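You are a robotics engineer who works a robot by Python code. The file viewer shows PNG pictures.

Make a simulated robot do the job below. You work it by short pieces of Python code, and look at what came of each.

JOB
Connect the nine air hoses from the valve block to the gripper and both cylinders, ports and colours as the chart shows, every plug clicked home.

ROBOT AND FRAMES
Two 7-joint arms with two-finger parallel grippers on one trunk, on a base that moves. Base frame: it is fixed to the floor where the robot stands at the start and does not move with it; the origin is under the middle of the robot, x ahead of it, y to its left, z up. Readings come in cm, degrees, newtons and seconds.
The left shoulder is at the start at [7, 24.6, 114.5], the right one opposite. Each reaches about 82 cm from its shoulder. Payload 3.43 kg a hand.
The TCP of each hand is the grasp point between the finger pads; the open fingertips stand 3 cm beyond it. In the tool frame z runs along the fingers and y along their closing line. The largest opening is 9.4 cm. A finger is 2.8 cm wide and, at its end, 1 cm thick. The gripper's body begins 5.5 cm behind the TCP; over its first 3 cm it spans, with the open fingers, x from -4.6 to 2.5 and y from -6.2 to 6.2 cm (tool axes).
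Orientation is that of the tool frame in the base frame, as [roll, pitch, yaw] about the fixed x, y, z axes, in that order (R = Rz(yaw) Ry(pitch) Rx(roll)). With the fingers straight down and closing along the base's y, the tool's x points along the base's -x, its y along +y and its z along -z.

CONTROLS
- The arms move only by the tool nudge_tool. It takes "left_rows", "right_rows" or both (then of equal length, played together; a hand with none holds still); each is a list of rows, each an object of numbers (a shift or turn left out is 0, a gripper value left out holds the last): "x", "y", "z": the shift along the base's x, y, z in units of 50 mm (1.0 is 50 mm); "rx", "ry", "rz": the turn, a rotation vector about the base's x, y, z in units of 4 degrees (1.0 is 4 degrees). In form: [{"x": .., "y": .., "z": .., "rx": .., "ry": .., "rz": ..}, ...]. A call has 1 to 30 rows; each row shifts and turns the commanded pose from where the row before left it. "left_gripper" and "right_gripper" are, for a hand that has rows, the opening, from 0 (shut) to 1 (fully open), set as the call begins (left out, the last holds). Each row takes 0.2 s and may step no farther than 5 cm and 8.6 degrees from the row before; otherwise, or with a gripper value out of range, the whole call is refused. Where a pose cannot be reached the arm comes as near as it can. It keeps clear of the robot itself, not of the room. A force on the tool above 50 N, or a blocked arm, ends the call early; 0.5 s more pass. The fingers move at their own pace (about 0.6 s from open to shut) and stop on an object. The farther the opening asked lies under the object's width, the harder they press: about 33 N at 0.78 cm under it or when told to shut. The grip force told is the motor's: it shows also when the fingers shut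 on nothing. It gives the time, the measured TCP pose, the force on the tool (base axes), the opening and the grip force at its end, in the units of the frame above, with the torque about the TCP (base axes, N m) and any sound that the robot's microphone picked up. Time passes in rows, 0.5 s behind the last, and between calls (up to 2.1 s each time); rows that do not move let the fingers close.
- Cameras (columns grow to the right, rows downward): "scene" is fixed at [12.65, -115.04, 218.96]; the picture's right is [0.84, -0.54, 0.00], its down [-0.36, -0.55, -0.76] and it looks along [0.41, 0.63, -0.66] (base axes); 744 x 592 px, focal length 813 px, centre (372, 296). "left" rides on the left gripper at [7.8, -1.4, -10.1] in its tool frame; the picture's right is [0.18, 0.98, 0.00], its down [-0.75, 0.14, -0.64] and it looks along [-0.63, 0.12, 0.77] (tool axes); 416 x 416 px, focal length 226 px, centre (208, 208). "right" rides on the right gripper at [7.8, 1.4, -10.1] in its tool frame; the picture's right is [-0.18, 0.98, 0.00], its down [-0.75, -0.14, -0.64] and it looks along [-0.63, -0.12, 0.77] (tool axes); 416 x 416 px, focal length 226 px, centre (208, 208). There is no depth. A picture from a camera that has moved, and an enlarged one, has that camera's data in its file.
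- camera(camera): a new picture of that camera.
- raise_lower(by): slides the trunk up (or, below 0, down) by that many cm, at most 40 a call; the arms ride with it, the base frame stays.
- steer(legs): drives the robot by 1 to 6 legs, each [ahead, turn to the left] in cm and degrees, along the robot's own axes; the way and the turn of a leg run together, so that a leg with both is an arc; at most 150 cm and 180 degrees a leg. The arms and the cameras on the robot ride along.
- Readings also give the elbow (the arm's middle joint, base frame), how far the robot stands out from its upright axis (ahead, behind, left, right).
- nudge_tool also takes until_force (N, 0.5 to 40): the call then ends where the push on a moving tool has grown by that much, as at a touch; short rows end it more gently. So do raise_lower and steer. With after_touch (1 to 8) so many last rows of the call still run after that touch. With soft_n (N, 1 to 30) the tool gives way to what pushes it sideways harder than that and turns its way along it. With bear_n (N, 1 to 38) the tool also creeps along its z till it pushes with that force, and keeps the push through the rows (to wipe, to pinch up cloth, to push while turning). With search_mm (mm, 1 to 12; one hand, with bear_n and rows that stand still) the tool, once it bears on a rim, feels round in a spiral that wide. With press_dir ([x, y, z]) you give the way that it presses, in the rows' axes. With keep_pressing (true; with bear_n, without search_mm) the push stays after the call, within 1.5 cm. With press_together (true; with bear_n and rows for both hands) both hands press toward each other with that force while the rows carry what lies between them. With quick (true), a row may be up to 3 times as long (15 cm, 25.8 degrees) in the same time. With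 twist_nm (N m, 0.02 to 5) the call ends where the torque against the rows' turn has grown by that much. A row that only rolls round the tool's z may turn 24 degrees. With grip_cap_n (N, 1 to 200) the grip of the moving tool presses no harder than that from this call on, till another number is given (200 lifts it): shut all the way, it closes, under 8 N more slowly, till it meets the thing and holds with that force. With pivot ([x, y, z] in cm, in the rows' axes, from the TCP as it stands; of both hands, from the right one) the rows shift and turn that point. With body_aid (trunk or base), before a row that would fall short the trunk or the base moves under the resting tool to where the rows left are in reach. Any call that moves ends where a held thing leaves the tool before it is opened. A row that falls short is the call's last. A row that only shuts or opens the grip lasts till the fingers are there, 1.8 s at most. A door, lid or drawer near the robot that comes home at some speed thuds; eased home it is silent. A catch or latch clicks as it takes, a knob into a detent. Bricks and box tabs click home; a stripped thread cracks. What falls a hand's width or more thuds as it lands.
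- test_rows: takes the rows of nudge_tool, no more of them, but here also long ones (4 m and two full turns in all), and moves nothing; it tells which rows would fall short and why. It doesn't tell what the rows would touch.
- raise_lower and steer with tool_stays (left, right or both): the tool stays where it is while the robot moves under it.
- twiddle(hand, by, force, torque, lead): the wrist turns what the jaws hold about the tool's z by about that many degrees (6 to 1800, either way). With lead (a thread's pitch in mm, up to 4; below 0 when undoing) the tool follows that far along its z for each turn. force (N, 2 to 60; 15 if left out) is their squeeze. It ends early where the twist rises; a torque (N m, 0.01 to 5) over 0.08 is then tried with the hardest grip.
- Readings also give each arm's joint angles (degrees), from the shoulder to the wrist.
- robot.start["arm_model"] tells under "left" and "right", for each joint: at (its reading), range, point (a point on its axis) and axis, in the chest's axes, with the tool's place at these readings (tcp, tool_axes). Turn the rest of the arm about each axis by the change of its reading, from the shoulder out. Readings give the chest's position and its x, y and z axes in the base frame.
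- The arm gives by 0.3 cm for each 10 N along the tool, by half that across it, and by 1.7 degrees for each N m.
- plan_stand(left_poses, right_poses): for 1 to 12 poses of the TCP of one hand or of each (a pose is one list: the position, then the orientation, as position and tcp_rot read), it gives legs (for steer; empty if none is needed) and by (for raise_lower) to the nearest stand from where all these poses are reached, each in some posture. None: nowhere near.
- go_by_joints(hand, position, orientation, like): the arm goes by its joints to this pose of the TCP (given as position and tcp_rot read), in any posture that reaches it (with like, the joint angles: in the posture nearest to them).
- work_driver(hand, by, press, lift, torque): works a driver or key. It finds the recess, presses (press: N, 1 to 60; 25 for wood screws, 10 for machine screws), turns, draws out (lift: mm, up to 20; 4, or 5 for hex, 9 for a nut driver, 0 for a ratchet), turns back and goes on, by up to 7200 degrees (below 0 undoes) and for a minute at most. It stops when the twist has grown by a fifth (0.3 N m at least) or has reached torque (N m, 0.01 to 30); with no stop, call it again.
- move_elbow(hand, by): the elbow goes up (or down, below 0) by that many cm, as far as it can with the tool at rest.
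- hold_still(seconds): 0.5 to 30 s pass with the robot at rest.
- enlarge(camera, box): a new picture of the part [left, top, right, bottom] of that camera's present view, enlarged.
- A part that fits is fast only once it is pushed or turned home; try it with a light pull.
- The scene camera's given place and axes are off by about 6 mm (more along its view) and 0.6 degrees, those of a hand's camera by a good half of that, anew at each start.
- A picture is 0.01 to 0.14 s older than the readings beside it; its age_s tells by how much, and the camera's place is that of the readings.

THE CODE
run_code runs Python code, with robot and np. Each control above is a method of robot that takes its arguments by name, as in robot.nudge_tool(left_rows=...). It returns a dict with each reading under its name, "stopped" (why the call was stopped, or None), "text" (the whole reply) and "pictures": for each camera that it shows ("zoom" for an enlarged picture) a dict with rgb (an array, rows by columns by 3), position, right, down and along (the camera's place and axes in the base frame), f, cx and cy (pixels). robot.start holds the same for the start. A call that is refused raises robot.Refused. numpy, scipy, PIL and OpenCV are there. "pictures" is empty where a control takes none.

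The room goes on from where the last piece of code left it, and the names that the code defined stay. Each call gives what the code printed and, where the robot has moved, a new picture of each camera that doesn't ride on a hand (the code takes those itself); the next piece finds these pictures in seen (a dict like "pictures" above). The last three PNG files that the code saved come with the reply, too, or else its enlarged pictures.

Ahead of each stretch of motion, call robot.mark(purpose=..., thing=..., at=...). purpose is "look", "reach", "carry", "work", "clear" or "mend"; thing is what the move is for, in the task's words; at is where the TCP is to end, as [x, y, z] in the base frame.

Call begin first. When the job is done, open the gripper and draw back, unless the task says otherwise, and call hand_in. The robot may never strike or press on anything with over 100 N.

Request:
begin()

```text
The code runs in /workdir/runs/start0.
clock: 0.0
left_position: [51.22, 29.09, 121.77]
left_tcp_rot: [-180.0, 0.1, -180.0]
left_ft_force: [0.2, -0.7, 0.0]
left_moment: [-0.01, -0.01, 0.02]
left_gripper_width: 9.42
left_grasp_force: 0.1
left_joint angles: [144.0, 43.1, 54.9, 80.2, 79.3, 128.2, 163.1]
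left_elbow: [21.71, 42.75, 131.73]
right_position: [39.03, -16.42, 122.7]
right_tcp_rot: [-180.0, 0.1, -179.9]
right_ft_force: [-0.4, -0.2, 0.3]
right_moment: [0.0, 0.05, 0.01]
right_gripper_width: 9.39
right_grasp_force: 0.0
right_joint angles: [169.6, 32.2, 42.4, 105.1, 4.4, -109.0, 78.5]
right_elbow: [13.7, -38.25, 139.29]
trunk travel left (down, up): [-72.5, 11.5]
robot x, y, heading: [0.18, -0.01, 0.2]
stands out: [56.4, 27.2, 50.4, 46.1]
chest position: [0.08, 0.11, 114.52]
chest axes: [[1.0, 0.0, -0.0001], [0.0, 1.0, 0.0], [0.0001, 0.0, 1.0]]
at 0 s; pictures: scene
```

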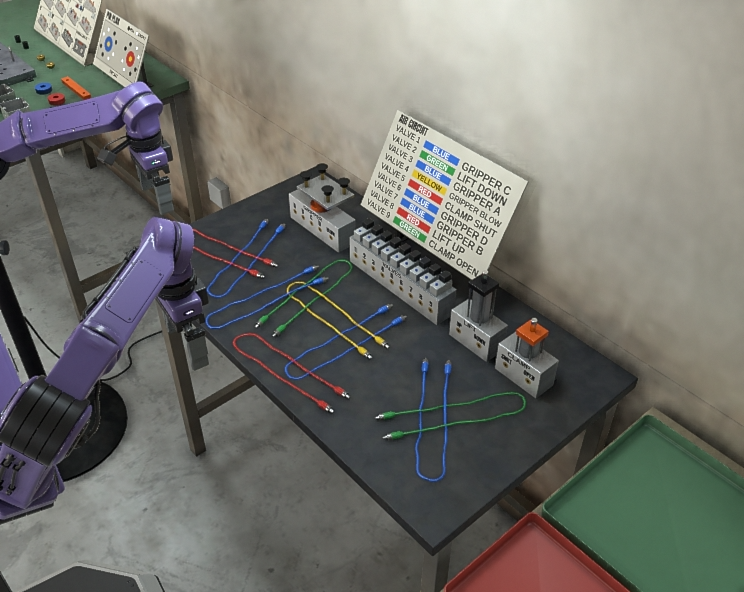

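```python
from PIL import Image
import cv2, json
def save(p,name,scale=1):
    im=Image.fromarray(np.asarray(p['rgb']).astype(np.uint8))
    if scale!=1: im=im.resize((int(im.width*scale),int(im.height*scale)),Image.LANCZOS)
    im.save(name)
print(robot.start.keys())
print(json.dumps(robot.start['arm_model'],default=str))
z=robot.enlarge(camera='scene',box=[350,100,550,290]); print(z['text']); save(z['pictures']['zoom'],'chart.png')
print({k:(v if k!='rgb' else v.shape) for k,v in z['pictures']['zoom'].items()})
l=robot.camera(camera='left'); save(l['pictures']['left'],'l.png',2)
r=robot.camera(camera='right'); save(r['pictures']['right'],'r.png',2)
print(l['text'])
```

```text
dict_keys(['stopped', 'text', 'clock', 'left_position', 'left_tcp_rot', 'left_ft_force', 'left_moment', 'left_gripper_width', 'left_grasp_force', 'left_joint angles', 'left_elbow', 'right_position', 'right_tcp_rot', 'right_ft_force', 'right_moment', 'right_gripper_width', 'right_grasp_force', 'right_joint angles', 'right_elbow', 'trunk travel left (down, up)', 'robot x, y, heading', 'stands out', 'chest position', 'chest axes', 'pictures', 'arm_model'])
{"left": {"at": [144.0, 43.08, 54.95, 80.2, 79.33, 128.21, 163.12], "range": [[-66.0, 170.0], [-23.0, 147.0], [-147.0, 147.0], [2.0, 144.0], [-164.0, 164.0], [-164.0, 164.0], [-172.0, 172.0]], "point": [[6.99, 17.7, 0.01], [6.99, 24.62, 0.01], [10.71, 30.55, 5.14], [21.77, 42.62, 17.46], [31.77, 39.86, 21.42], [51.21, 29.1, 26.28], [51.21, 29.1, 20.78]], "axis": [[0.0, -1.0, 0.0], [-0.809, 0.0, 0.5877], [-0.4293, -0.683, -0.591], [0.4318, 0.4195, -0.7985], [-0.8548, 0.473, -0.2137], [-0.2517, 0.8286, 0.5001], [-0.0001, 0.0001, 1.0]], "slides": [false, false, false, false, false, false, false], "tcp": [51.21, 29.1, 7.28], "tool_axes": [[-1.0, -0.0002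, -0.0001], [-0.0002, 1.0, -0.0001], [0.0001, -0.0001, -1.0]]}, "right": {"at": [169.6, 32.18, 42.44, 105.06, 4.45, -109.05, 78.55], "range": [[-66.0, 170.0], [-23.0, 147.0], [-147.0, 147.0], [2.0, 144.0], [-164.0, 164.0], [-164.0, 164.0], [-172.0, 172.0]], "point": [[6.99, -17.71, 0.01], [6.99, -24.63, 0.01], [8.31, -29.26, 7.24], [13.75, -38.36, 24.76], [22.55, -32.06, 27.28], [39.01, -16.37, 27.2], [39.02, -16.37, 21.7]], "axis": [[0.0, -1.0, 0.0], [0.9836, 0.0, -0.1804], [0.1527, -0.5327, 0.8324], [-0.5929, 0.6245, 0.5084], [0.7239, 0.6899, -0.0034], [0.8502, -0.1695, -0.4984], [0.0022, 0.0007, -1.0]], "slides": [false, false, false, false, false, false, false], "tcp": [39.05, -16.36, 8.2], "tool_axes": [[-1.0, -0.0024, -0.0022], [-0.0024, 1.0, 0.0007], [0.0022, 0.0007, -1.0]]}}
3.12 times; it has an f, cx and cy of its own
{'position': array([  12.65, -115.04,  218.96]), 'right': array([ 0.8396, -0.5431,  0.    ]), 'down': array([-0.3558, -0.55  , -0.7556]), 'along': array([ 0.4104,  0.6344, -0.655 ]), 'f': 2533.9, 'cx': 129.0, 'cy': 610.7, 'age_s': 0.115, 'rgb': (592, 744, 3)}
taken
at 0 s; pictures: chart.png, l.png, r.png
```

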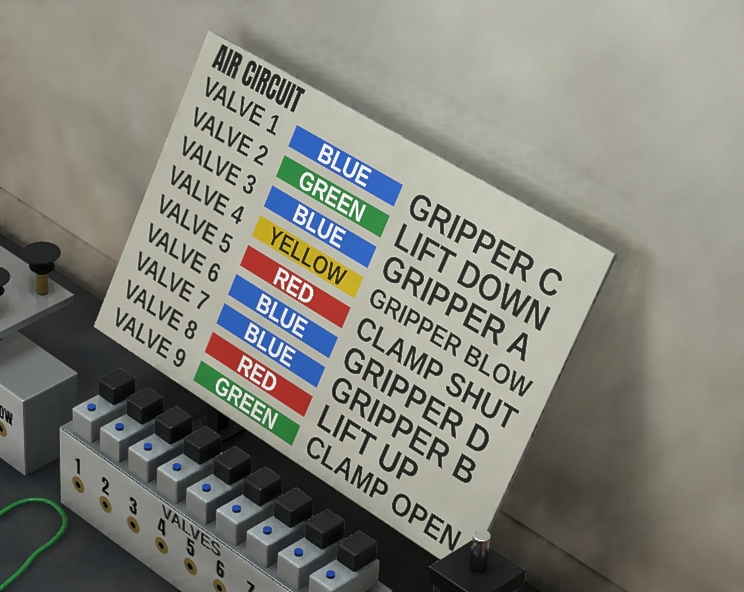

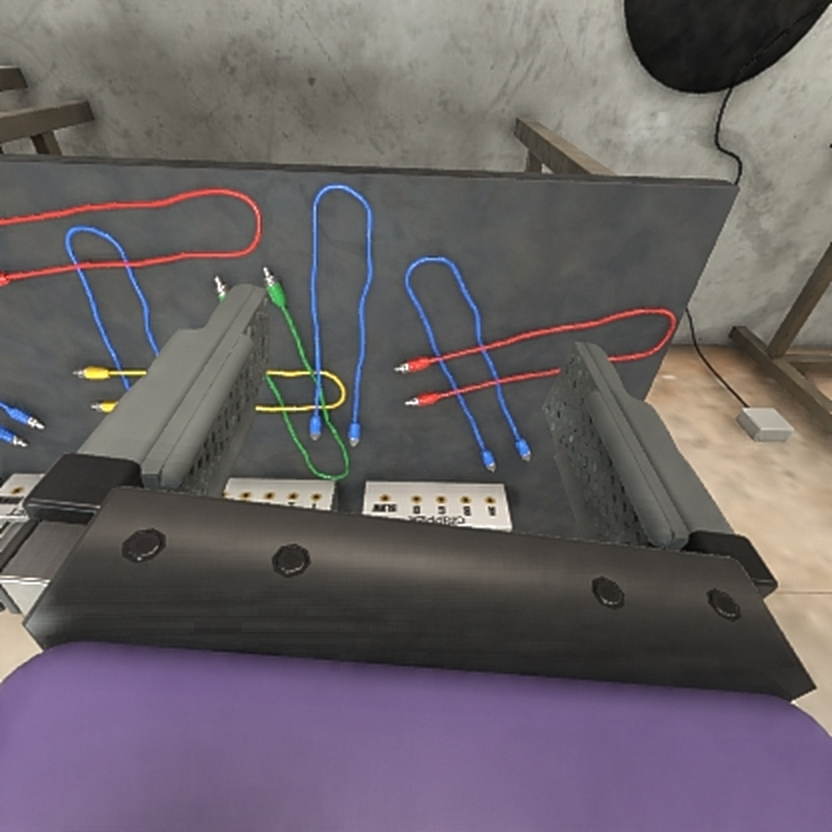

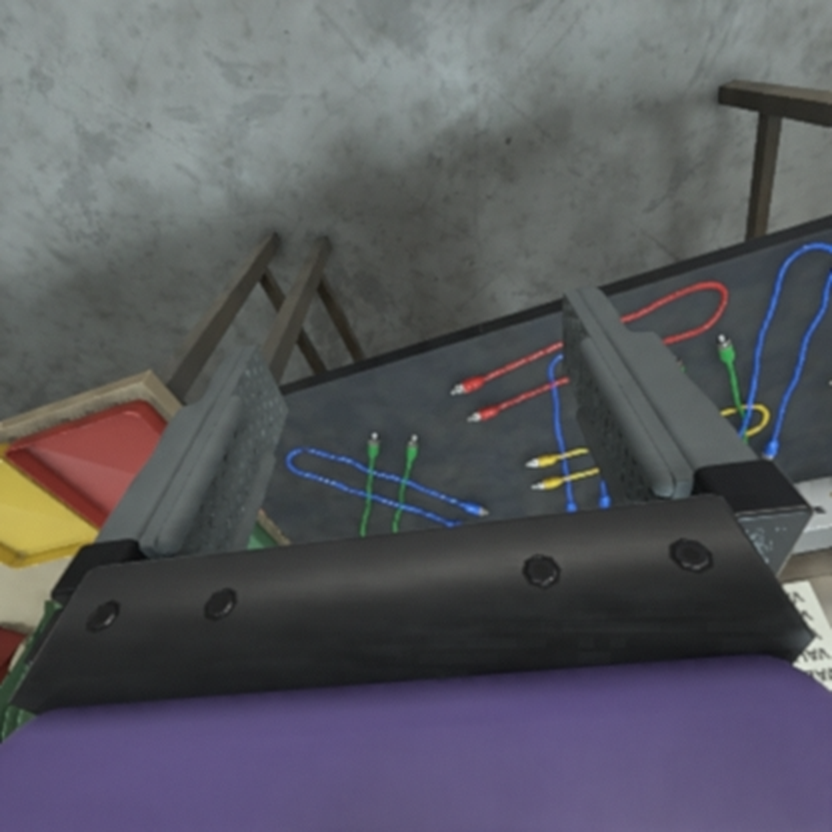

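```python
Z={}
def zoom(cam,box,name):
    z=robot.enlarge(camera=cam,box=box)['pictures']['zoom']; save(z,name+'.png'); Z[name]=z; return z
zoom('scene',[275,155,395,255],'s_grip')
zoom('scene',[340,215,470,330],'s_valve')
zoom('scene',[440,270,570,400],'s_cyl')
```

```text
at 0 s; pictures: s_grip.png, s_valve.png, s_cyl.png
```

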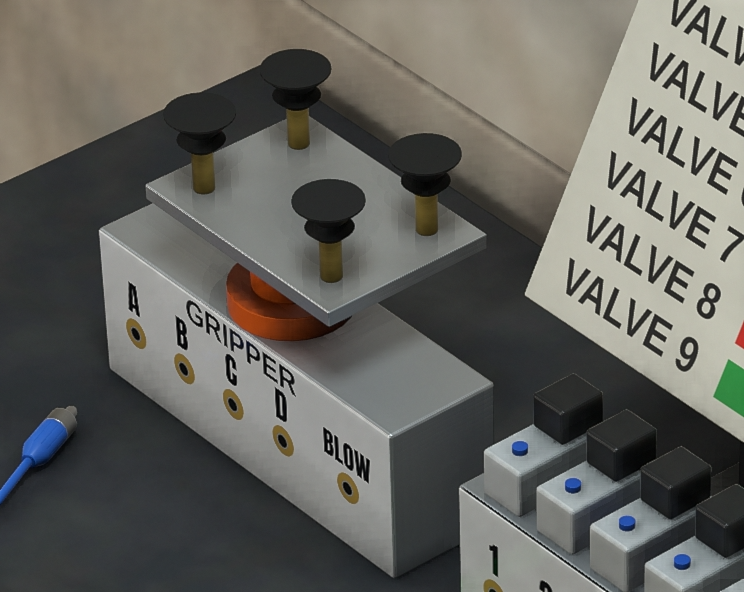

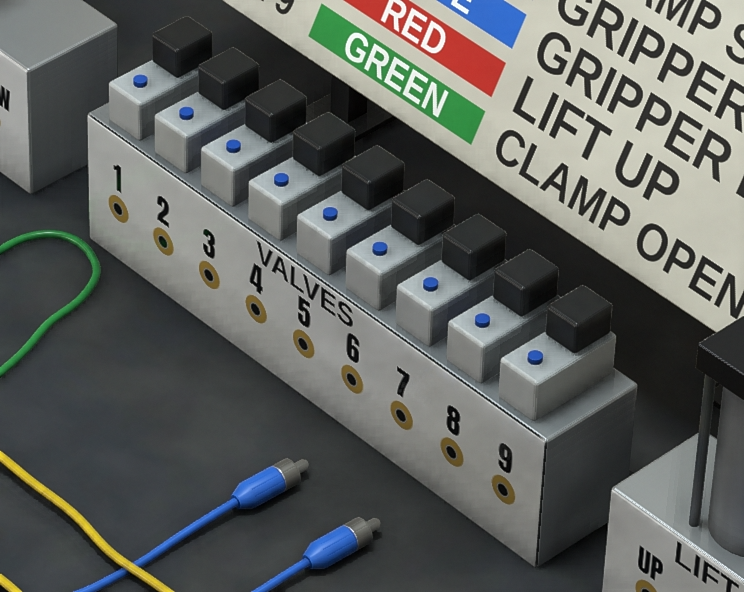

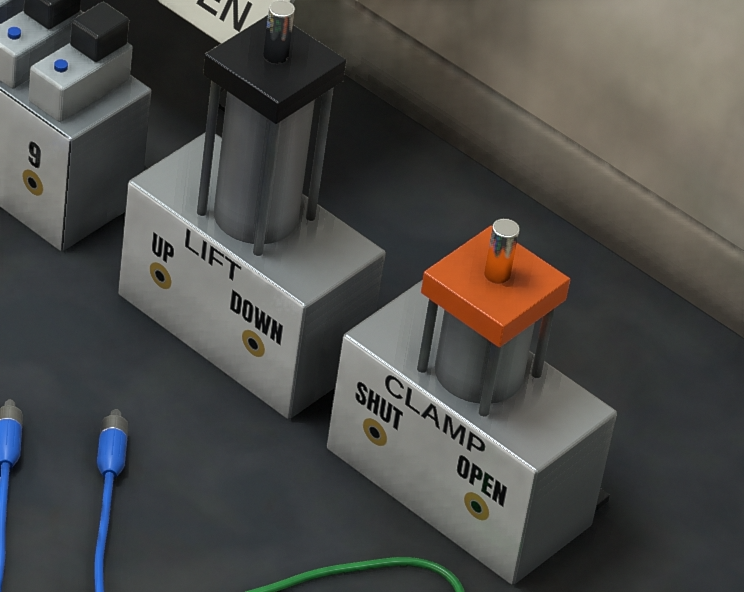

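```python
zoom('scene',[180,205,360,345],'s_h1')
zoom('scene',[225,270,415,420],'s_h2')
zoom('scene',[360,345,540,490],'s_h3')
```

```text
at 0 s; pictures: s_h1.png, s_h2.png, s_h3.png
```

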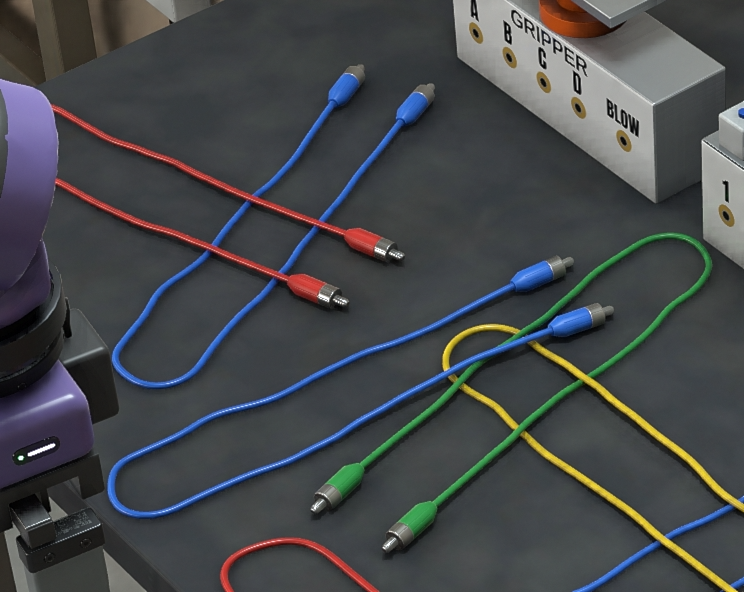

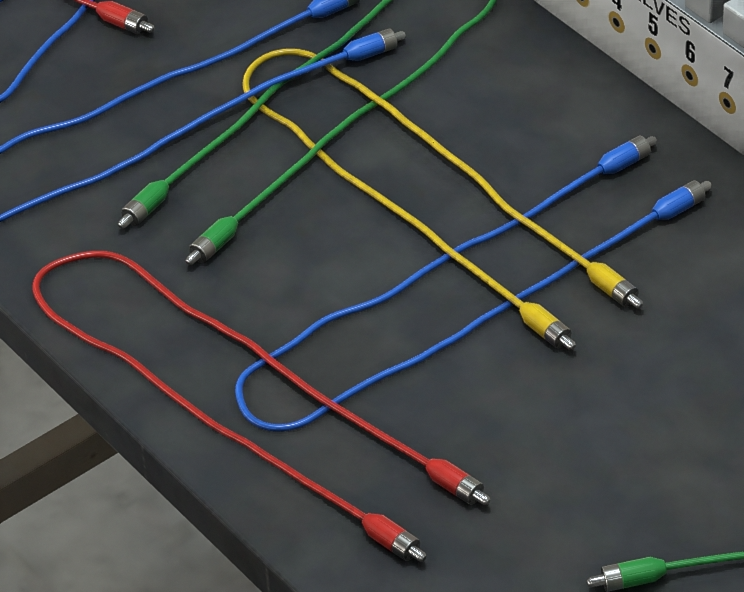

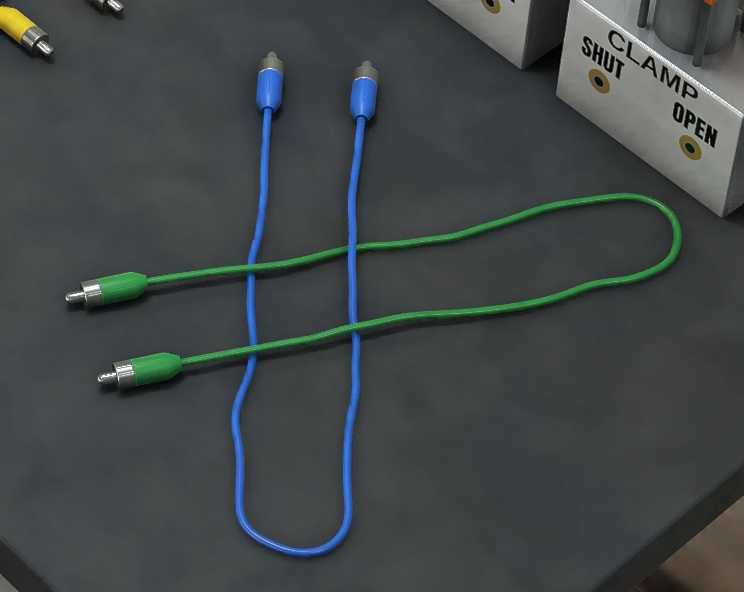

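```python
zoom('left',[170,170,280,280],'l_a')
zoom('left',[90,110,210,270],'l_b')
zoom('right',[130,160,320,280],'r_a')
for k in ['l_a','l_b','r_a']: print(k,{a:(v if a!='rgb' else v.shape) for a,v in Z[k].items()})
```

```text
l_a {'position': array([ 43.48,  27.68, 131.85]), 'right': array([-1.839e-01,  9.830e-01,  4.000e-04]), 'down': array([0.7536, 0.1408, 0.6421]), 'along': array([ 0.6312,  0.1184, -0.7665]), 'f': 854.0, 'cx': 143.7, 'cy': 143.7, 'age_s': 0.053, 'rgb': (416, 416, 3)}
l_b {'position': array([ 43.48,  27.68, 131.85]), 'right': array([-1.839e-01,  9.830e-01,  4.000e-04]), 'down': array([0.7536, 0.1408, 0.6421]), 'along': array([ 0.6312,  0.1184, -0.7665]), 'f': 587.1, 'cx': 358.8, 'cy': 254.8, 'age_s': 0.053, 'rgb': (416, 416, 3)}
r_a {'position': array([ 31.29, -14.94, 132.68]), 'right': array([0.1819, 0.9834, 0.0017]), 'down': array([ 0.7528, -0.1403,  0.6432]), 'along': array([ 0.6327, -0.1158, -0.7657]), 'f': 494.4, 'cx': 170.8, 'cy': 181.7, 'age_s': 0.037, 'rgb': (416, 416, 3)}
at 0 s; pictures: l_a.png, l_b.png, r_a.png
```

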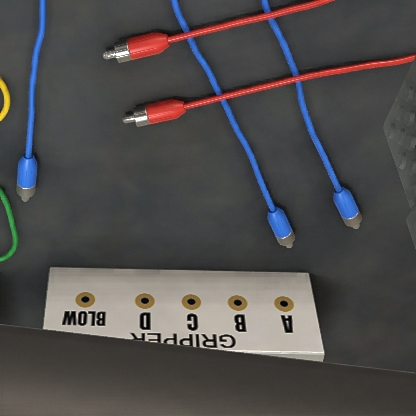

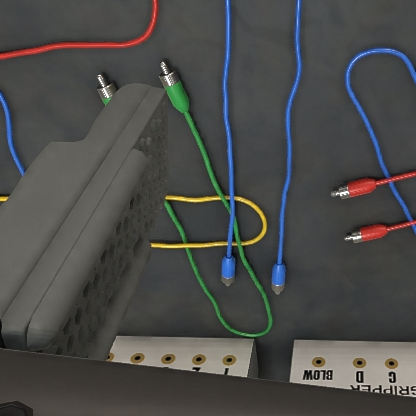

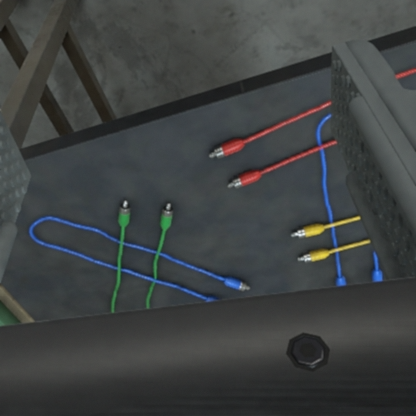

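```python
def ray(p,u,v):
    d=np.array(p['along'])+np.array(p['right'])*(u-p['cx'])/p['f']+np.array(p['down'])*(v-p['cy'])/p['f']
    return np.array(p['position'],float),d/np.linalg.norm(d)
def tri(*obs):
    A=np.zeros((3,3));b=np.zeros(3);rs=[ray(*o) for o in obs]
    for o,d in rs:
        M=np.eye(3)-np.outer(d,d);A+=M;b+=M@o
    x=np.linalg.solve(A,b)
    return x,[round(float(np.linalg.norm(np.cross(x-o,d))),2) for o,d in rs]
def onpl(p,u,v,ax,val):
    o,d=ray(p,u,v);return o+d*(val-o[ax])/d[ax]
def proj(p,X):
    r=np.array(X,float)-np.array(p['position']);z=r@np.array(p['along'])
    return np.array([p['cx']+p['f']*(r@np.array(p['right']))/z,p['cy']+p['f']*(r@np.array(p['down']))/z])
np.set_printoptions(precision=2,suppress=True,linewidth=160)
for n,a,b in [('A',(135,333),(284,304)),('B',(183,368),(237,302.5)),('C',(232,404),(191,301.5)),('D',(283,441),(145,300.5)),('BLOW',(347,488),(86,299.5)),('botL',(109,367),(309,273)),('botR',(394,576),(50,267))]:
    print(n,tri((Z['s_grip'],*a),(Z['l_a'],*b)))
for n,a,b in [('1',(118,208),(229,360)),('2',(162,241),(199,359.5)),('3',(208,274),(168,359)),('4',(255,308),(138,358))]:
    print(n,tri((Z['s_valve'],*a),(Z['l_b'],*b)))
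print('red tips',tri((Z['s_h1'],405,258),(Z['l_a'],122,120)),tri((Z['s_h1'],349,303),(Z['l_a'],103,56)))
print('green tips',tri((Z['s_h1'],312,512),(Z['l_b'],163,60)),tri((Z['s_h1'],384,550),(Z['l_b'],99,73)))
print('red2 tips',tri((Z['s_h2'],490,500),(Z['r_a'],228,186)),tri((Z['s_h2'],425,557),(Z['r_a'],209,156)))
print('green2 tips',tri((Z['s_h3'],66,298),(Z['r_a'],170,202)),tri((Z['s_h3'],98,379),(Z['r_a'],126,200)))
```

```text
A (array([92.94, 48.26, 90.74]), [1.54, 1.54])
B (array([93.39, 44.64, 90.77]), [1.54, 1.54])
C (array([93.93, 41.14, 90.73]), [1.51, 1.51])
D (array([94.54, 37.66, 90.62]), [1.47, 1.47])
BLOW (array([95.19, 33.18, 90.63]), [1.43, 1.43])
botL (array([92.54, 50.58, 87.61]), [1.56, 1.56])
botR (array([95.6 , 30.17, 87.51]), [1.45, 1.45])
1 (array([96.62, 23.31, 90.64]), [1.38, 1.38])
2 (array([97.12, 20.04, 90.6 ]), [1.33, 1.33])
3 (array([97.61, 16.68, 90.62]), [1.32, 1.32])
4 (array([98.16, 13.4 , 90.52]), [1.31, 1.31])
red tips (array([79.1 , 32.98, 88.58]), [1.35, 1.35]) (array([74.11, 30.87, 88.83]), [1.3, 1.3])
green tips (array([64.22, 16.27, 88.52]), [1.06, 1.06]) (array([66.23, 11.36, 88.41]), [1.07, 1.07])
red2 tips (array([ 71.45, -14.68,  88.19]), [1.22, 1.22]) (array([ 66.24, -16.39,  88.54]), [1.16, 1.16])
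green2 tips (array([ 72.95, -22.11,  87.86]), [1.15, 1.15]) (array([ 71.39, -27.4 ,  88.03]), [1.08, 1.08])
at 0 s; pictures: none, as the robot has not moved
```

```python
zoom('scene',[130,255,260,375],'s_rh')
zoom('scene',[85,105,215,225],'s_lh')
zoom('scene',[0,330,300,592],'s_base')
S0=robot.start['pictures']['scene']
for h,z in (('right','s_rh'),('left','s_lh')):
    P=np.array(robot.start[h+'_position'])
    print(h,[proj(Z[z],P+np.array(d)) for d in ([0,0,0],[0,4.7,-3],[0,-4.7,-3],[1.4,-5.7,-3],[-1.4,-5.7,-3])])
```

```text
right [array([321.55, 470.09]), array([281.43, 451.69]), array([390.23, 615.84]), array([440.79, 617.56]), array([363.63, 650.89])]
left [array([389.97, 483.23]), array([362.04, 488.88]), array([443.8 , 595.05]), array([484.03, 596.15]), array([421.42, 617.48])]
at 0 s; pictures: s_rh.png, s_lh.png, s_base.png
```

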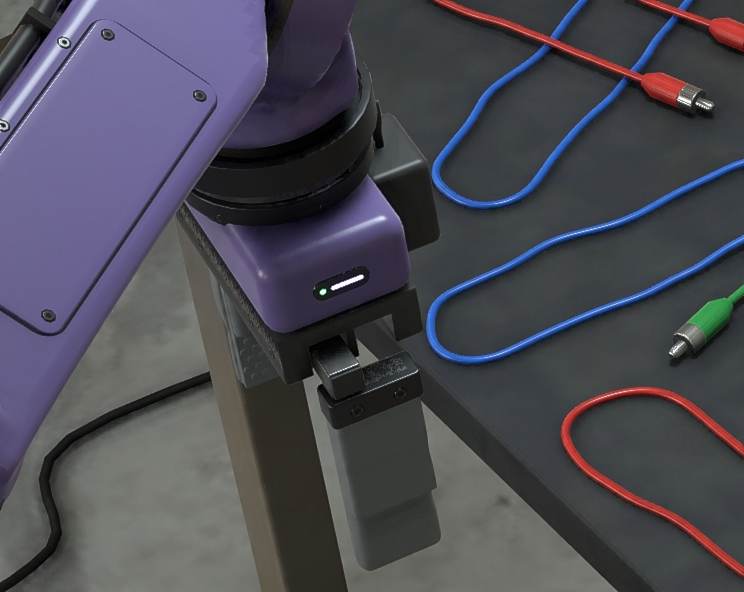

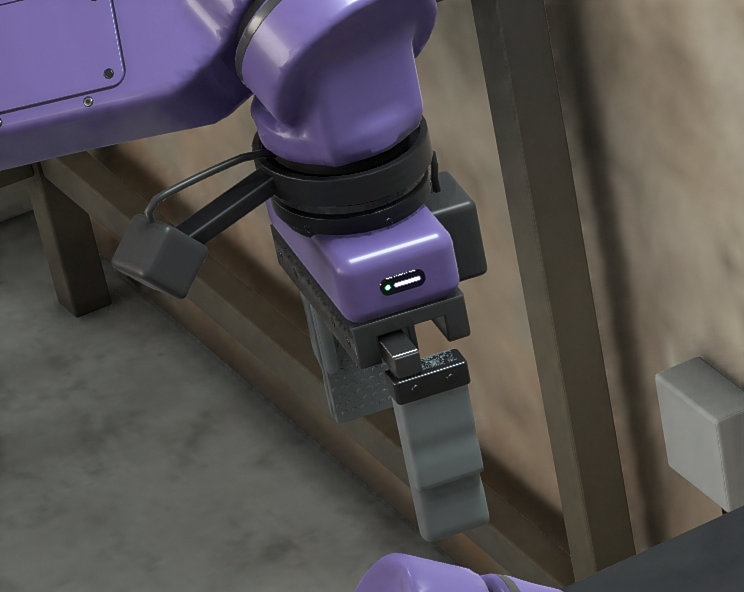

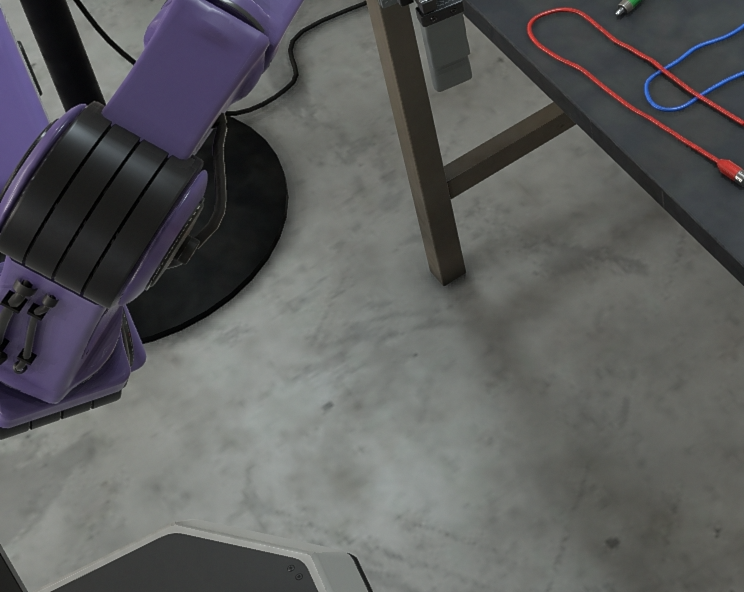

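```python
from scipy.spatial.transform import Rotation as Rot
from scipy.optimize import least_squares
from PIL import ImageDraw
def crop(p,box,name,s=4,grid=20):
    im=Image.fromarray(np.asarray(p['rgb']).astype(np.uint8)).crop(box)
    im=im.resize((im.width*s,im.height*s),Image.BICUBIC);d=ImageDraw.Draw(im)
    for x in range((box[0]//grid+1)*grid,box[2],grid):
        d.line([((x-box[0])*s,0),((x-box[0])*s,8)],fill='yellow');d.text(((x-box[0])*s+2,8),str(x),fill='yellow')
    for y in range((box[1]//grid+1)*grid,box[3],grid):
        d.line([(0,(y-box[1])*s),(8,(y-box[1])*s)],fill='yellow');d.text((10,(y-box[1])*s-5),str(y),fill='yellow')
    if name: im.save(name)
    return im
def rings(p,minA=20):
    rgb=np.asarray(p['rgb']).astype(np.uint8);hsv=cv2.cvtColor(rgb,cv2.COLOR_RGB2HSV)
    m=((hsv[...,0]>12)&(hsv[...,0]<30)&(hsv[...,1]>90)&(hsv[...,2]>50)).astype(np.uint8)
    cs,h=cv2.findContours(m,cv2.RETR_CCOMP,cv2.CHAIN_APPROX_NONE);out=[]
    for i,c in enumerate(cs):
        if h[0][i][3]==-1 and cv2.contourArea(c)>minA and len(c)>=5:
            e=cv2.fitEllipse(c); out.append((round(e[0][0]+.5,1),round(e[0][1]+.5,1),round(e[1][0],1),round(e[1][1],1),h[0][i][2]!=-1))
    return sorted(out)
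for k in ['s_grip','s_valve','s_cyl','l_a','l_b']: print(k,rings(Z[k]))
crop(Z['s_rh'],(320,480,480,592),'c1.png',6)
crop(Z['s_lh'],(310,380,510,560),'c2.png',5)
```

```text
s_grip [(136.4, 333.9, 13.6, 31.5, np.True_), (184.5, 368.9, 14.0, 31.5, np.True_), (203.1, 172.6, 22.5, 44.4, np.False_), (233.2, 404.4, 14.3, 32.0, np.True_), (283.2, 440.9, 14.8, 32.2, np.True_), (298.1, 128.3, 22.6, 44.1, np.False_), (330.8, 261.1, 23.1, 43.1, np.False_), (348.1, 488.2, 15.2, 32.8, np.True_), (426.4, 214.1, 22.7, 44.2, np.False_), (491.7, 587.2, 12.4, 17.5, np.False_)]
s_valve [(8.7, 584.5, 10.8, 27.5, np.False_), (87.2, 527.6, 15.1, 231.4, np.False_), (118.5, 208.8, 13.9, 28.9, np.True_), (163.5, 241.5, 14.0, 29.1, np.True_), (209.2, 274.9, 14.5, 29.5, np.True_), (256.1, 309.1, 14.5, 30.1, np.True_), (303.7, 344.0, 14.9, 30.2, np.True_), (352.2, 379.3, 15.3, 30.2, np.True_), (401.6, 415.3, 15.7, 30.7, np.True_), (452.0, 452.1, 16.1, 31.1, np.True_), (503.5, 489.6, 16.4, 31.8, np.True_), (644.5, 587.3, 12.2, 19.2, np.False_)]
s_cyl [(32.8, 182.5, 14.3, 27.7, np.True_), (160.6, 275.7, 15.2, 28.7, np.True_), (253.3, 343.4, 15.6, 29.3, np.True_), (375.0, 432.2, 16.7, 30.1, np.True_), (476.7, 506.3, 17.3, 30.9, np.True_)]
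l_a [(4.8, 99.7, 11.0, 45.9, np.False_), (85.4, 299.8, 14.4, 18.3, np.True_), (144.7, 301.1, 14.4, 18.4, np.True_), (191.4, 302.1, 14.2, 18.3, np.True_), (237.6, 303.1, 14.2, 18.6, np.True_), (284.2, 304.1, 14.1, 18.8, np.True_)]
l_b [(4.0, 198.8, 5.5, 9.3, np.False_), (110.8, 357.1, 4.9, 8.5, np.False_), (137.6, 358.2, 8.7, 13.3, np.True_), (168.2, 359.0, 9.0, 13.4, np.True_), (187.9, 245.3, 6.5, 94.8, np.True_), (192.5, 198.6, 7.9, 58.2, np.True_), (199.0, 359.6, 9.3, 13.3, np.True_), (229.4, 360.2, 9.3, 12.6, np.True_), (243.1, 221.2, 41.0, 49.3, np.False_), (318.6, 362.1, 9.4, 12.3, np.True_), (359.5, 363.0, 9.5, 12.3, np.True_), (391.5, 363.6, 9.5, 12.1, np.True_)]
at 0 s; pictures: c1.png, c2.png
```

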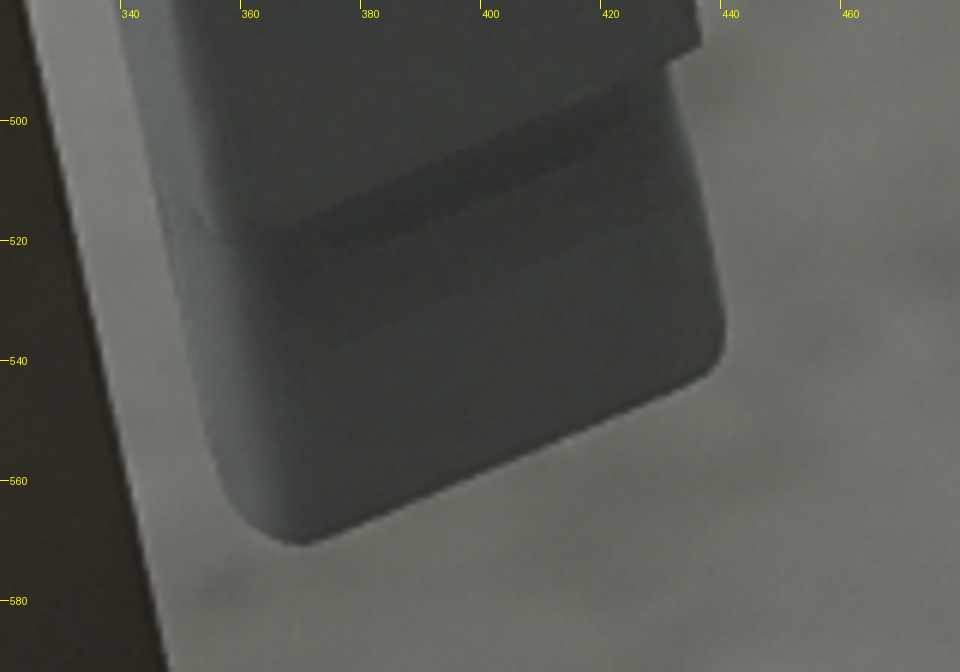

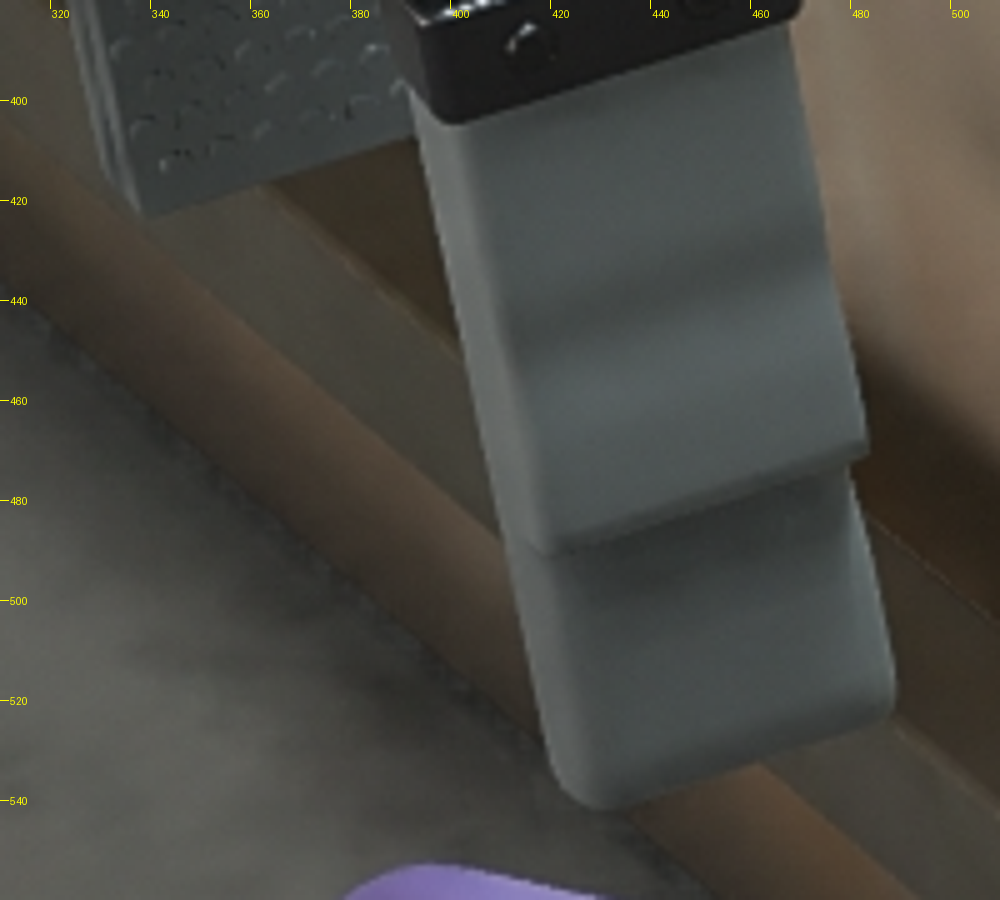

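```python
CAL={'scene':np.zeros(6),'left':np.zeros(6),'right':np.zeros(6)}
def camof(name): return {'s':'scene','l':'left','r':'right'}[name[0]]
def corr(p,c):
    R=np.array([p['right'],p['down'],p['along']],float).T
    U,_,Vt=np.linalg.svd(R);R=U@Vt
    R2=R@Rot.from_rotvec(np.radians(c[3:])).as_matrix()
    q=dict(p);q['position']=np.array(p['position'])+R@c[:3];q['right'],q['down'],q['along']=R2.T
    return q
def C(name): return corr(Z[name],CAL[camof(name)])
OBS=[] # (pic,u,v,pointname,sigma px)
PORTS=['A','B','C','D','BLOW']+[str(i) for i in range(1,10)]+['UP','DOWN','SHUT','OPEN']
def addr(k,names,idx=None):
    r=[x for x in rings(Z[k]) if x[4]]
    if idx is not None: r=[r[i] for i in idx]
    for n,x in zip(names,r): OBS.append((k,x[0],x[1],n,0.4))
addr('s_grip',PORTS[:5]);addr('s_valve',PORTS[5:14]);addr('s_cyl',['9']+PORTS[14:]);addr('l_a',PORTS[:5][::-1]);addr('l_b',['4','3','2','1','BLOW','D','C'],[0,1,4,5,6,7,8])
print([o for o in OBS if o[0]=='l_b'])
OBS+= [('s_h1',405,258,'r1a',2),('l_a',122,120,'r1a',1.5),('s_h1',349,303,'r1b',2),('l_a',103,56,'r1b',1.5),
('s_h1',312,512,'g1a',2),('l_b',163,60,'g1a',1.5),('s_h1',384,550,'g1b',2),('l_b',99,73,'g1b',1.5),
('s_h2',490,500,'r2a',2),('r_a',228,186,'r2a',1.5),('s_h2',425,557,'r2b',2),('r_a',209,156,'r2b',1.5),
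('s_h3',66,298,'g2a',2),('r_a',170,202,'g2a',1.5),('s_h3',98,379,'g2b',2),('r_a',126,200,'g2b',1.5),
('s_h2',643,303,'y1a',2),('r_a',298,260,'y1a',1.5),('s_h2',576,346,'y1b',2),('r_a',290,236,'y1b',1.5),
('s_h3',272,53,'b4a',2),('r_a',250,288,'b4a',1.5),
('s_h1',363,66,'b1a',2),('l_a',357,228,'b1a',1.5),('s_h1',433,84,'b1b',2),('l_a',291,247,'b1b',1.5)]
Pl=np.array(robot.start['left_position']);Pr=np.array(robot.start['right_position'])
KNOWN=[('s_lh',338.5,424,Pl+[-1.4,4.71,-3],3),('s_lh',426,544,Pl+[-1.4,-5.6,-3],4),('s_lh',491,523,Pl+[1.4,-5.6,-3],4),('s_rh',367,573,Pr+[-1.4,-5.6,-3],4),('s_rh',442.5,542,Pr+[1.4,-5.6,-3],4)]
PT={}
def BA(verbose=True):
    names=sorted({o[3] for o in OBS})
    for n in names:
        if n not in PT:
            ob=[(C(o[0]),o[1],o[2]) for o in OBS if o[3]==n]
            PT[n]=tri(*ob)[0] if len({o[0][0] for o in OBS if o[3]==n})>1 else onpl(*ob[0],2,90.)
    x0=np.concatenate([CAL['scene'],CAL['left'],CAL['right']]+[PT[n] for n in names]+[[90.,87.]])
    def f(x):
        cal={'scene':x[:6],'left':x[6:12],'right':x[12:18]};P={n:x[18+3*i:21+3*i] for i,n in enumerate(names)}
        cams={k:corr(Z[k],cal[camof(k)]) for k in {o[0] for o in OBS}|{o[0] for o in KNOWN}}
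        r=[(proj(cams[o[0]],P[o[3]])-o[1:3])/o[4] for o in OBS]+[(proj(cams[o[0]],o[3])-o[1:3])/o[4] for o in KNOWN]
        r+=[x[:6]/[.6,.6,1,.6,.6,.6],x[6:12]/.35,x[12:18]/.35]
        r+=[[(P[n][2]-x[-2])/.02] for n in PORTS]+[[(P[n][2]-x[-1])/.1] for n in names if n not in PORTS]
        return np.concatenate(r)
    s=least_squares(f,x0,loss='soft_l1');x=s.x
    CAL['scene'],CAL['left'],CAL['right']=x[:6],x[6:12],x[12:18]
    for i,n in enumerate(names): PT[n]=x[18+3*i:21+3*i]
    print(CAL,x[-2:],s.cost)
    if verbose:
        for n in names: print(n,PT[n])
BA()
```

```text
[('l_b', 137.6, 358.2, '4', 0.4), ('l_b', 168.2, 359.0, '3', 0.4), ('l_b', 199.0, 359.6, '2', 0.4), ('l_b', 229.4, 360.2, '1', 0.4), ('l_b', 318.6, 362.1, 'BLOW', 0.4), ('l_b', 359.5, 363.0, 'D', 0.4), ('l_b', 391.5, 363.6, 'C', 0.4)]
{'scene': array([-0.08,  0.46, -0.14, -0.76, -0.03, -0.48]), 'left': array([-0.24, -0.03,  0.25,  0.27, -0.08, -0.08]), 'right': array([ 0.01, -0.07,  0.01,  0.13, -0.06, -0.  ])} [88.7  85.91] 3.8946544850948888
1 [96.42 22.57 88.7 ]
2 [96.94 19.23 88.7 ]
3 [97.45 15.87 88.71]
4 [97.98 12.51 88.7 ]
5 [98.49  9.15 88.7 ]
6 [99.02  5.8  88.7 ]
7 [99.54  2.45 88.7 ]
8 [100.06  -0.9   88.7 ]
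9 [100.58  -4.25  88.7 ]
A [92.53 47.61 88.7 ]
B [93.08 44.04 88.7 ]
BLOW [94.88 32.42 88.7 ]
C [93.63 40.51 88.7 ]
D [94.18 36.95 88.7 ]
DOWN [102.96 -19.62  88.7 ]
OPEN [105.17 -33.84  88.7 ]
SHUT [104.19 -27.53  88.7 ]
UP [101.99 -13.33  88.7 ]
b1a [86.12 51.79 85.91]
b1b [89.07 47.51 85.92]
b4a [ 92.21 -14.23  85.9 ]
g1a [64.16 15.34 85.86]
g1b [66.17 10.3  85.9 ]
g2a [ 73.08 -22.84  85.88]
g2b [ 71.6  -28.16  85.91]
r1a [79.17 32.55 85.91]
r1b [74.26 30.49 85.92]
r2a [ 71.66 -15.16  85.91]
r2b [ 66.57 -16.79  85.92]
y1a [87.2  -6.92 85.91]
y1b [81.99 -7.82 85.92]
at 0 s; pictures: none, as the robot has not moved
```

```python
PP=np.array([PT[n] for n in PORTS]);c=PP.mean(0);_,_,Vt=np.linalg.svd(PP-c);V=Vt[0]*np.sign(Vt[0][1]);V[2]=0;V/=np.linalg.norm(V)
U=np.array([V[1],-V[0],0]);O=PT['5'].copy();O[2]=0;TH=np.degrees(np.arctan2(U[1],U[0]));print(TH)
def toT(X): X=np.array(X,float);return np.array([(X-O)@U,(X-O)@V,X[2]])
def toB(t): return O+U*t[0]+V*t[1]+np.array([0,0,t[2]])
for n in PORTS: print(n,toT(PT[n]))
def ortho(pics,ur,vr,z,s=10):
    us=np.arange(ur[1],ur[0],-1/s)-.5/s;vs=np.arange(vr[1],vr[0],-1/s)-.5/s
    G=O+us[:,None,None]*U+vs[None,:,None]*V+np.array([0,0,z]);out=np.zeros(G.shape,np.uint8)
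    for p in pics:
        r=G-p['position'];d=r@p['along'];x=p['cx']+p['f']*(r@p['right'])/d-.5;y=p['cy']+p['f']*(r@p['down'])/d-.5
        H,W=p['rgb'].shape[:2];m=(x>=0)&(x<W-1)&(y>=0)&(y<H-1)&(d>0)
        im=cv2.remap(np.asarray(p['rgb']).astype(np.uint8),x.astype(np.float32),y.astype(np.float32),cv2.INTER_CUBIC);out[m]=im[m]
    return out
def gridim(out,ur,vr,s,name,g=5,gain=1.3):
    im=Image.fromarray(np.clip(out.astype(float)*gain,0,255).astype(np.uint8));d=ImageDraw.Draw(im,'RGBA')
    for u in np.arange(np.ceil(ur[0]/g)*g,ur[1],g):
        y=(ur[1]-u)*s;d.line([(0,y),(im.width,y)],fill=(255,255,255,40));d.text((2,y-10),'%g'%u,fill='yellow')
    for v in np.arange(np.ceil(vr[0]/g)*g,vr[1],g):
        x=(vr[1]-v)*s;d.line([(x,0),(x,im.height)],fill=(255,255,255,40));d.text((x+2,im.height-12),'%g'%v,fill='yellow')
    if name: im.save(name)
    return im
def scenepic(box):
    return corr(robot.enlarge(camera='scene',box=[int(b) for b in box])['pictures']['zoom'],CAL['scene'])
def tablemap(name='map.png',ur=(-50,8),vr=(-70,70),s=11):
    pics=[corr(robot.camera(camera='scene')['pictures']['scene'],CAL['scene'])]+[scenepic(b) for b in ([170,170,410,360],[200,260,440,450],[340,300,580,490])]
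    gridim(ortho(pics,ur,vr,85.6,s),ur,vr,s,name)
tablemap()
```

```text
8.826847961595917
A [ 0.01 38.92 88.7 ]
B [ 0.   35.32 88.7 ]
C [ 0.   31.74 88.7 ]
D [ 0.   28.13 88.7 ]
BLOW [ 0.01 23.56 88.7 ]
1 [ 0.01 13.58 88.7 ]
2 [ 0.01 10.2  88.7 ]
3 [ 0.01  6.8  88.71]
4 [ 0.01  3.4  88.7 ]
5 [ 0.   0.  88.7]
6 [ 0.   -3.39 88.7 ]
7 [ 0.01 -6.78 88.7 ]
8 [  0.   -10.17  88.7 ]
9 [  0.01 -13.56  88.7 ]
UP [  0.01 -22.75  88.7 ]
DOWN [  0.   -29.12  88.7 ]
SHUT [  0.   -37.12  88.7 ]
OPEN [  0.01 -43.5   88.7 ]
at 0 s; pictures: map.png
```

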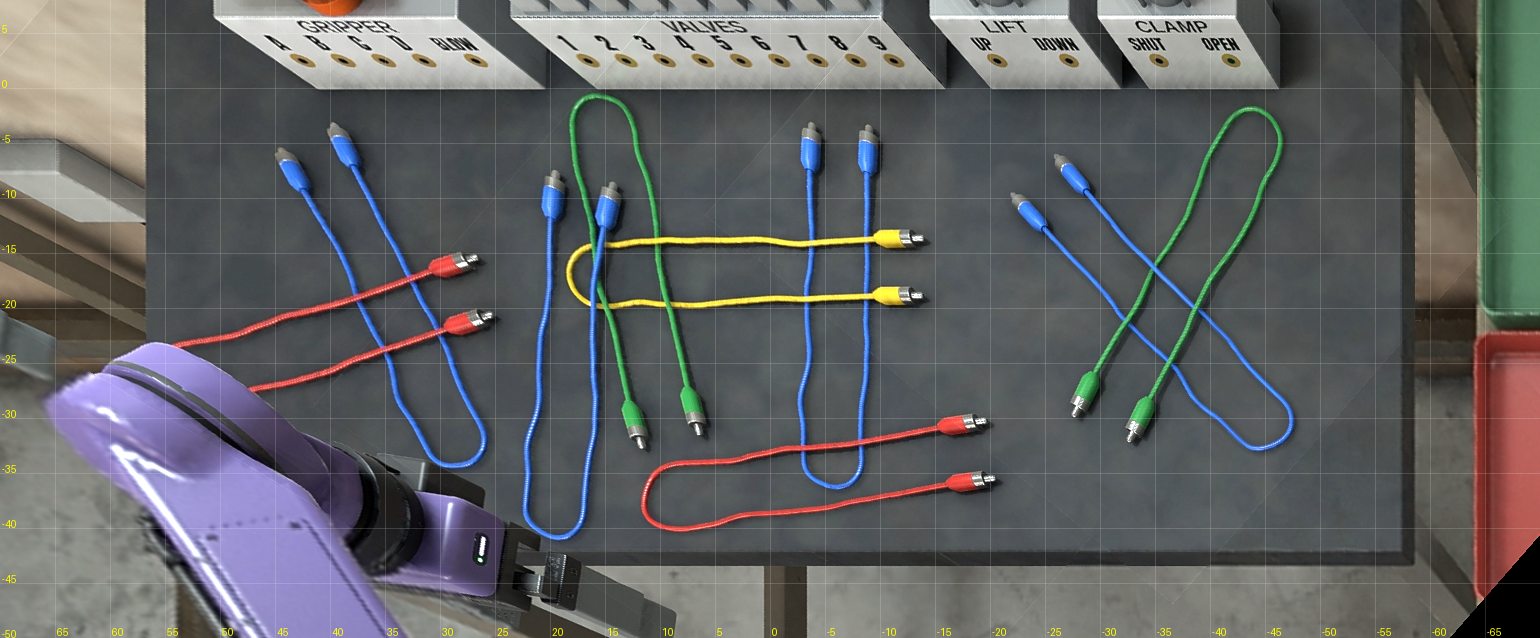

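```python
p=scenepic([310,300,434,399])
gridim(ortho([p],(-22,-10),(-16,-6),85.95,70),(-22,-10),(-16,-6),70,'plug_s.png',g=1)
zl=zoom('left',[175,160,245,230],'l_plug')
gridim(ortho([C('l_plug')],(-24,-13),(23,34),85.95,70),(-24,-13),(23,34),70,'plug_l.png',g=1)
a=scenepic([385,365,485,445]);b=scenepic([265,255,365,335])
Image.fromarray(np.hstack([a['rgb'],b['rgb']]).astype(np.uint8)).save('cross.png')
```

```text
at 0 s; pictures: l_plug.png, plug_l.png, cross.png
```

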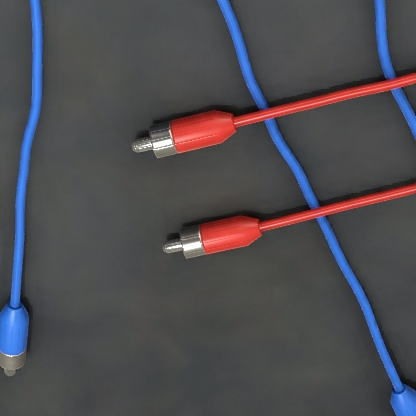

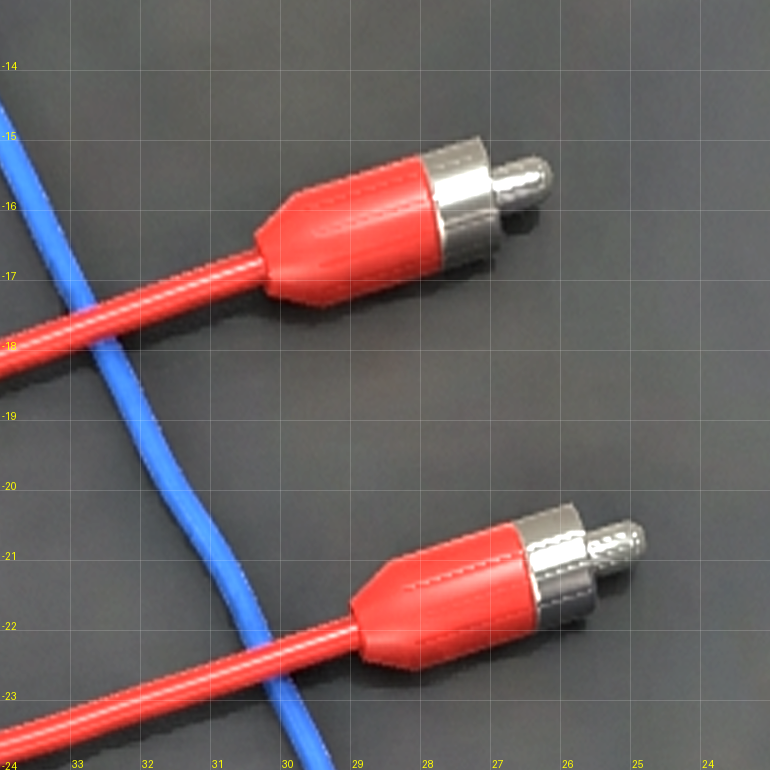

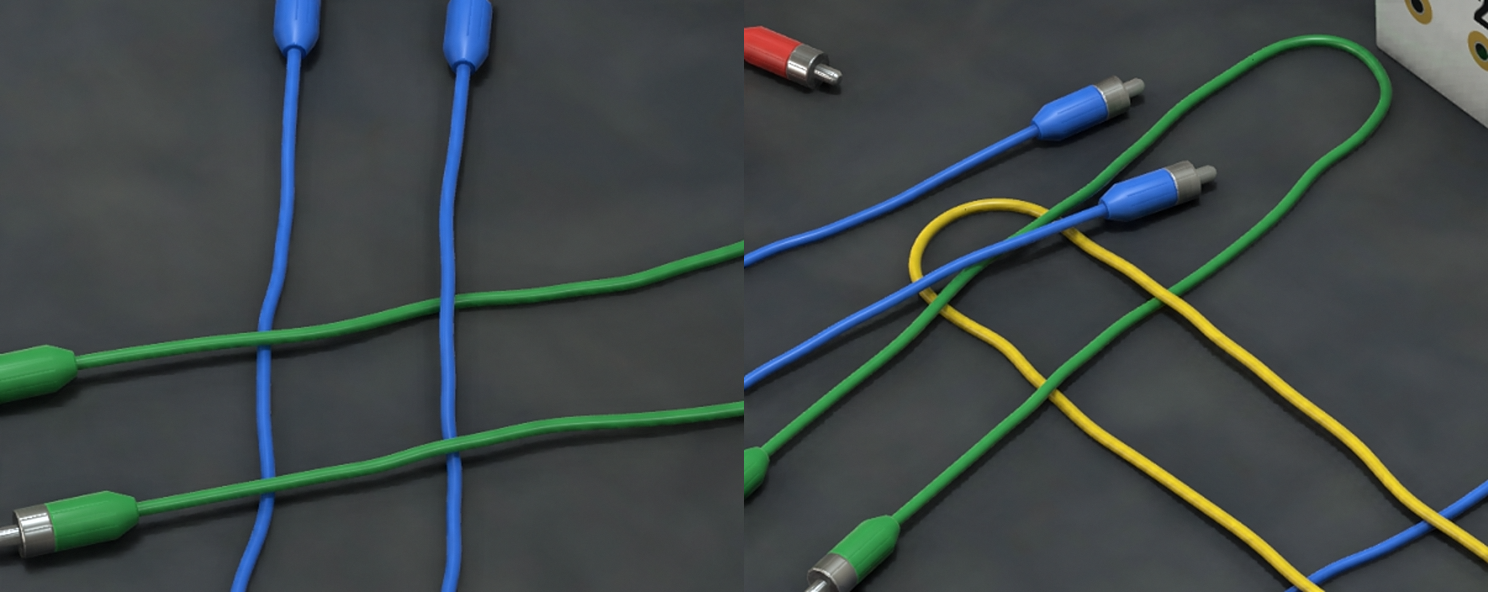

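```python
import time
def onT(p,u,v,ax,val):
    o,d=ray(p,u,v);oT=toT(o);dT=np.array([d@U,d@V,d[2]]);return oT+dT*(val-oT[ax])/dT[ax]
g=C('s_grip');v_=C('s_valve');c_=C('s_cyl')
print('grip face',onT(g,109,367,0,0),onT(g,394,576,0,0),onT(g,100,230,0,0),onT(g,391,434,0,0))
print('valve face',onT(v_,90,237,0,0),onT(v_,538,567,0,0),onT(v_,88,114,0,0),onT(v_,543,437,0,0))
print('cyl',onT(c_,120,294,0,0),onT(c_,290,417,0,0),onT(c_,129,183,0,0),onT(c_,304,306,0,0))
zt=onT(v_,543,437,0,0)[2]
print('valve base',onT(v_,537,419,2,zt),onT(v_,500,393,2,zt),'depth',onT(v_,636,383,2,zt))
b=onT(v_,537,419,2,zt);print('valve top',onT(v_,538,390,0,b[0]),'coil',onT(v_,580,328,1,b[1]+.1),onT(v_,611,309,1,b[1]+.1))
b=onT(c_,259,254,2,zt);print('lift rod',b,onT(c_,277,107,0,b[0]-.5))
print('grip depth',onT(g,493,383,2,zt)); 
for uu in (0,0.5,1):print('plate',onT(g,331,314,0,uu),onT(g,146,185,0,uu))
print('base corner',[onpl(C('s_base'),350,553,2,h) for h in (20,30)],[onpl(C('s_base'),175,522,2,h) for h in (20,30)])
zoom('left',[90,130,170,210],'l_f1');zoom('left',[255,160,335,240],'l_f2');zoom('right',[90,160,170,240],'r_f1');zoom('right',[260,130,340,210],'r_f2')
def toolR(rpy): return Rot.from_euler('xyz',rpy,degrees=True).as_matrix()
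ims=[]
for k,h in (('l_f1','left'),('l_f2','left'),('r_f1','right'),('r_f2','right')):
    im=crop(Z[k],(0,0,416,416),None,2,50);d=ImageDraw.Draw(im);P=np.array(robot.start[h+'_position']);R=toolR(robot.start[h+'_tcp_rot'])
    for sy in(-1,1):
        pts=[tuple(2*proj(Z[k],P+R@np.array([x,sy*4.71,z]))) for x,z in ((1.4,-2),(1.4,3),(-1.4,3),(-1.4,-2))];d.line(pts,fill='red')
    ims.append(np.array(im))
Image.fromarray(np.hstack(ims[:2])).save('fl.png');Image.fromarray(np.hstack(ims[2:])).save('fr.png')
```

```text
grip face [ 0.   41.31 85.51] [ 0.   20.47 85.61] [ 0.   41.21 93.26] [ 0.   20.41 93.47]
valve face [ 0.   15.81 85.53] [  0.   -16.07  85.61] [ 0.   15.82 93.3 ] [  0.   -15.74  93.42]
cyl [  0.   -20.2   85.54] [  0.   -31.98  85.71] [  0.   -20.08  93.21] [  0.   -31.86  93.34]
valve base [  0.65 -14.7   93.42] [  0.64 -12.34  93.42] depth [  5.79 -15.9   93.42]
valve top [  0.65 -14.62  95.11] coil [  3.13 -14.6   97.35] [  5.1  -14.6   97.37]
lift rod [  0.96 -28.    93.42] [  0.46 -28.32 103.52]
grip depth [ 5.77 20.4  93.42]
plate [ 0.   24.31 97.69] [ 0.   37.37 97.67]
plate [ 0.5  24.96 97.11] [ 0.5  38.07 97.08]
plate [ 1.   25.6  96.53] [ 1.   38.78 96.5 ]
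base corner [array([25.04,  9.19, 20.  ]), array([24.4 ,  2.92, 30.  ])] [array([ 8.99, 24.09, 20.  ]), array([ 9.16, 17.07, 30.  ])]
at 0 s; pictures: r_f2.png, fl.png, fr.png
```

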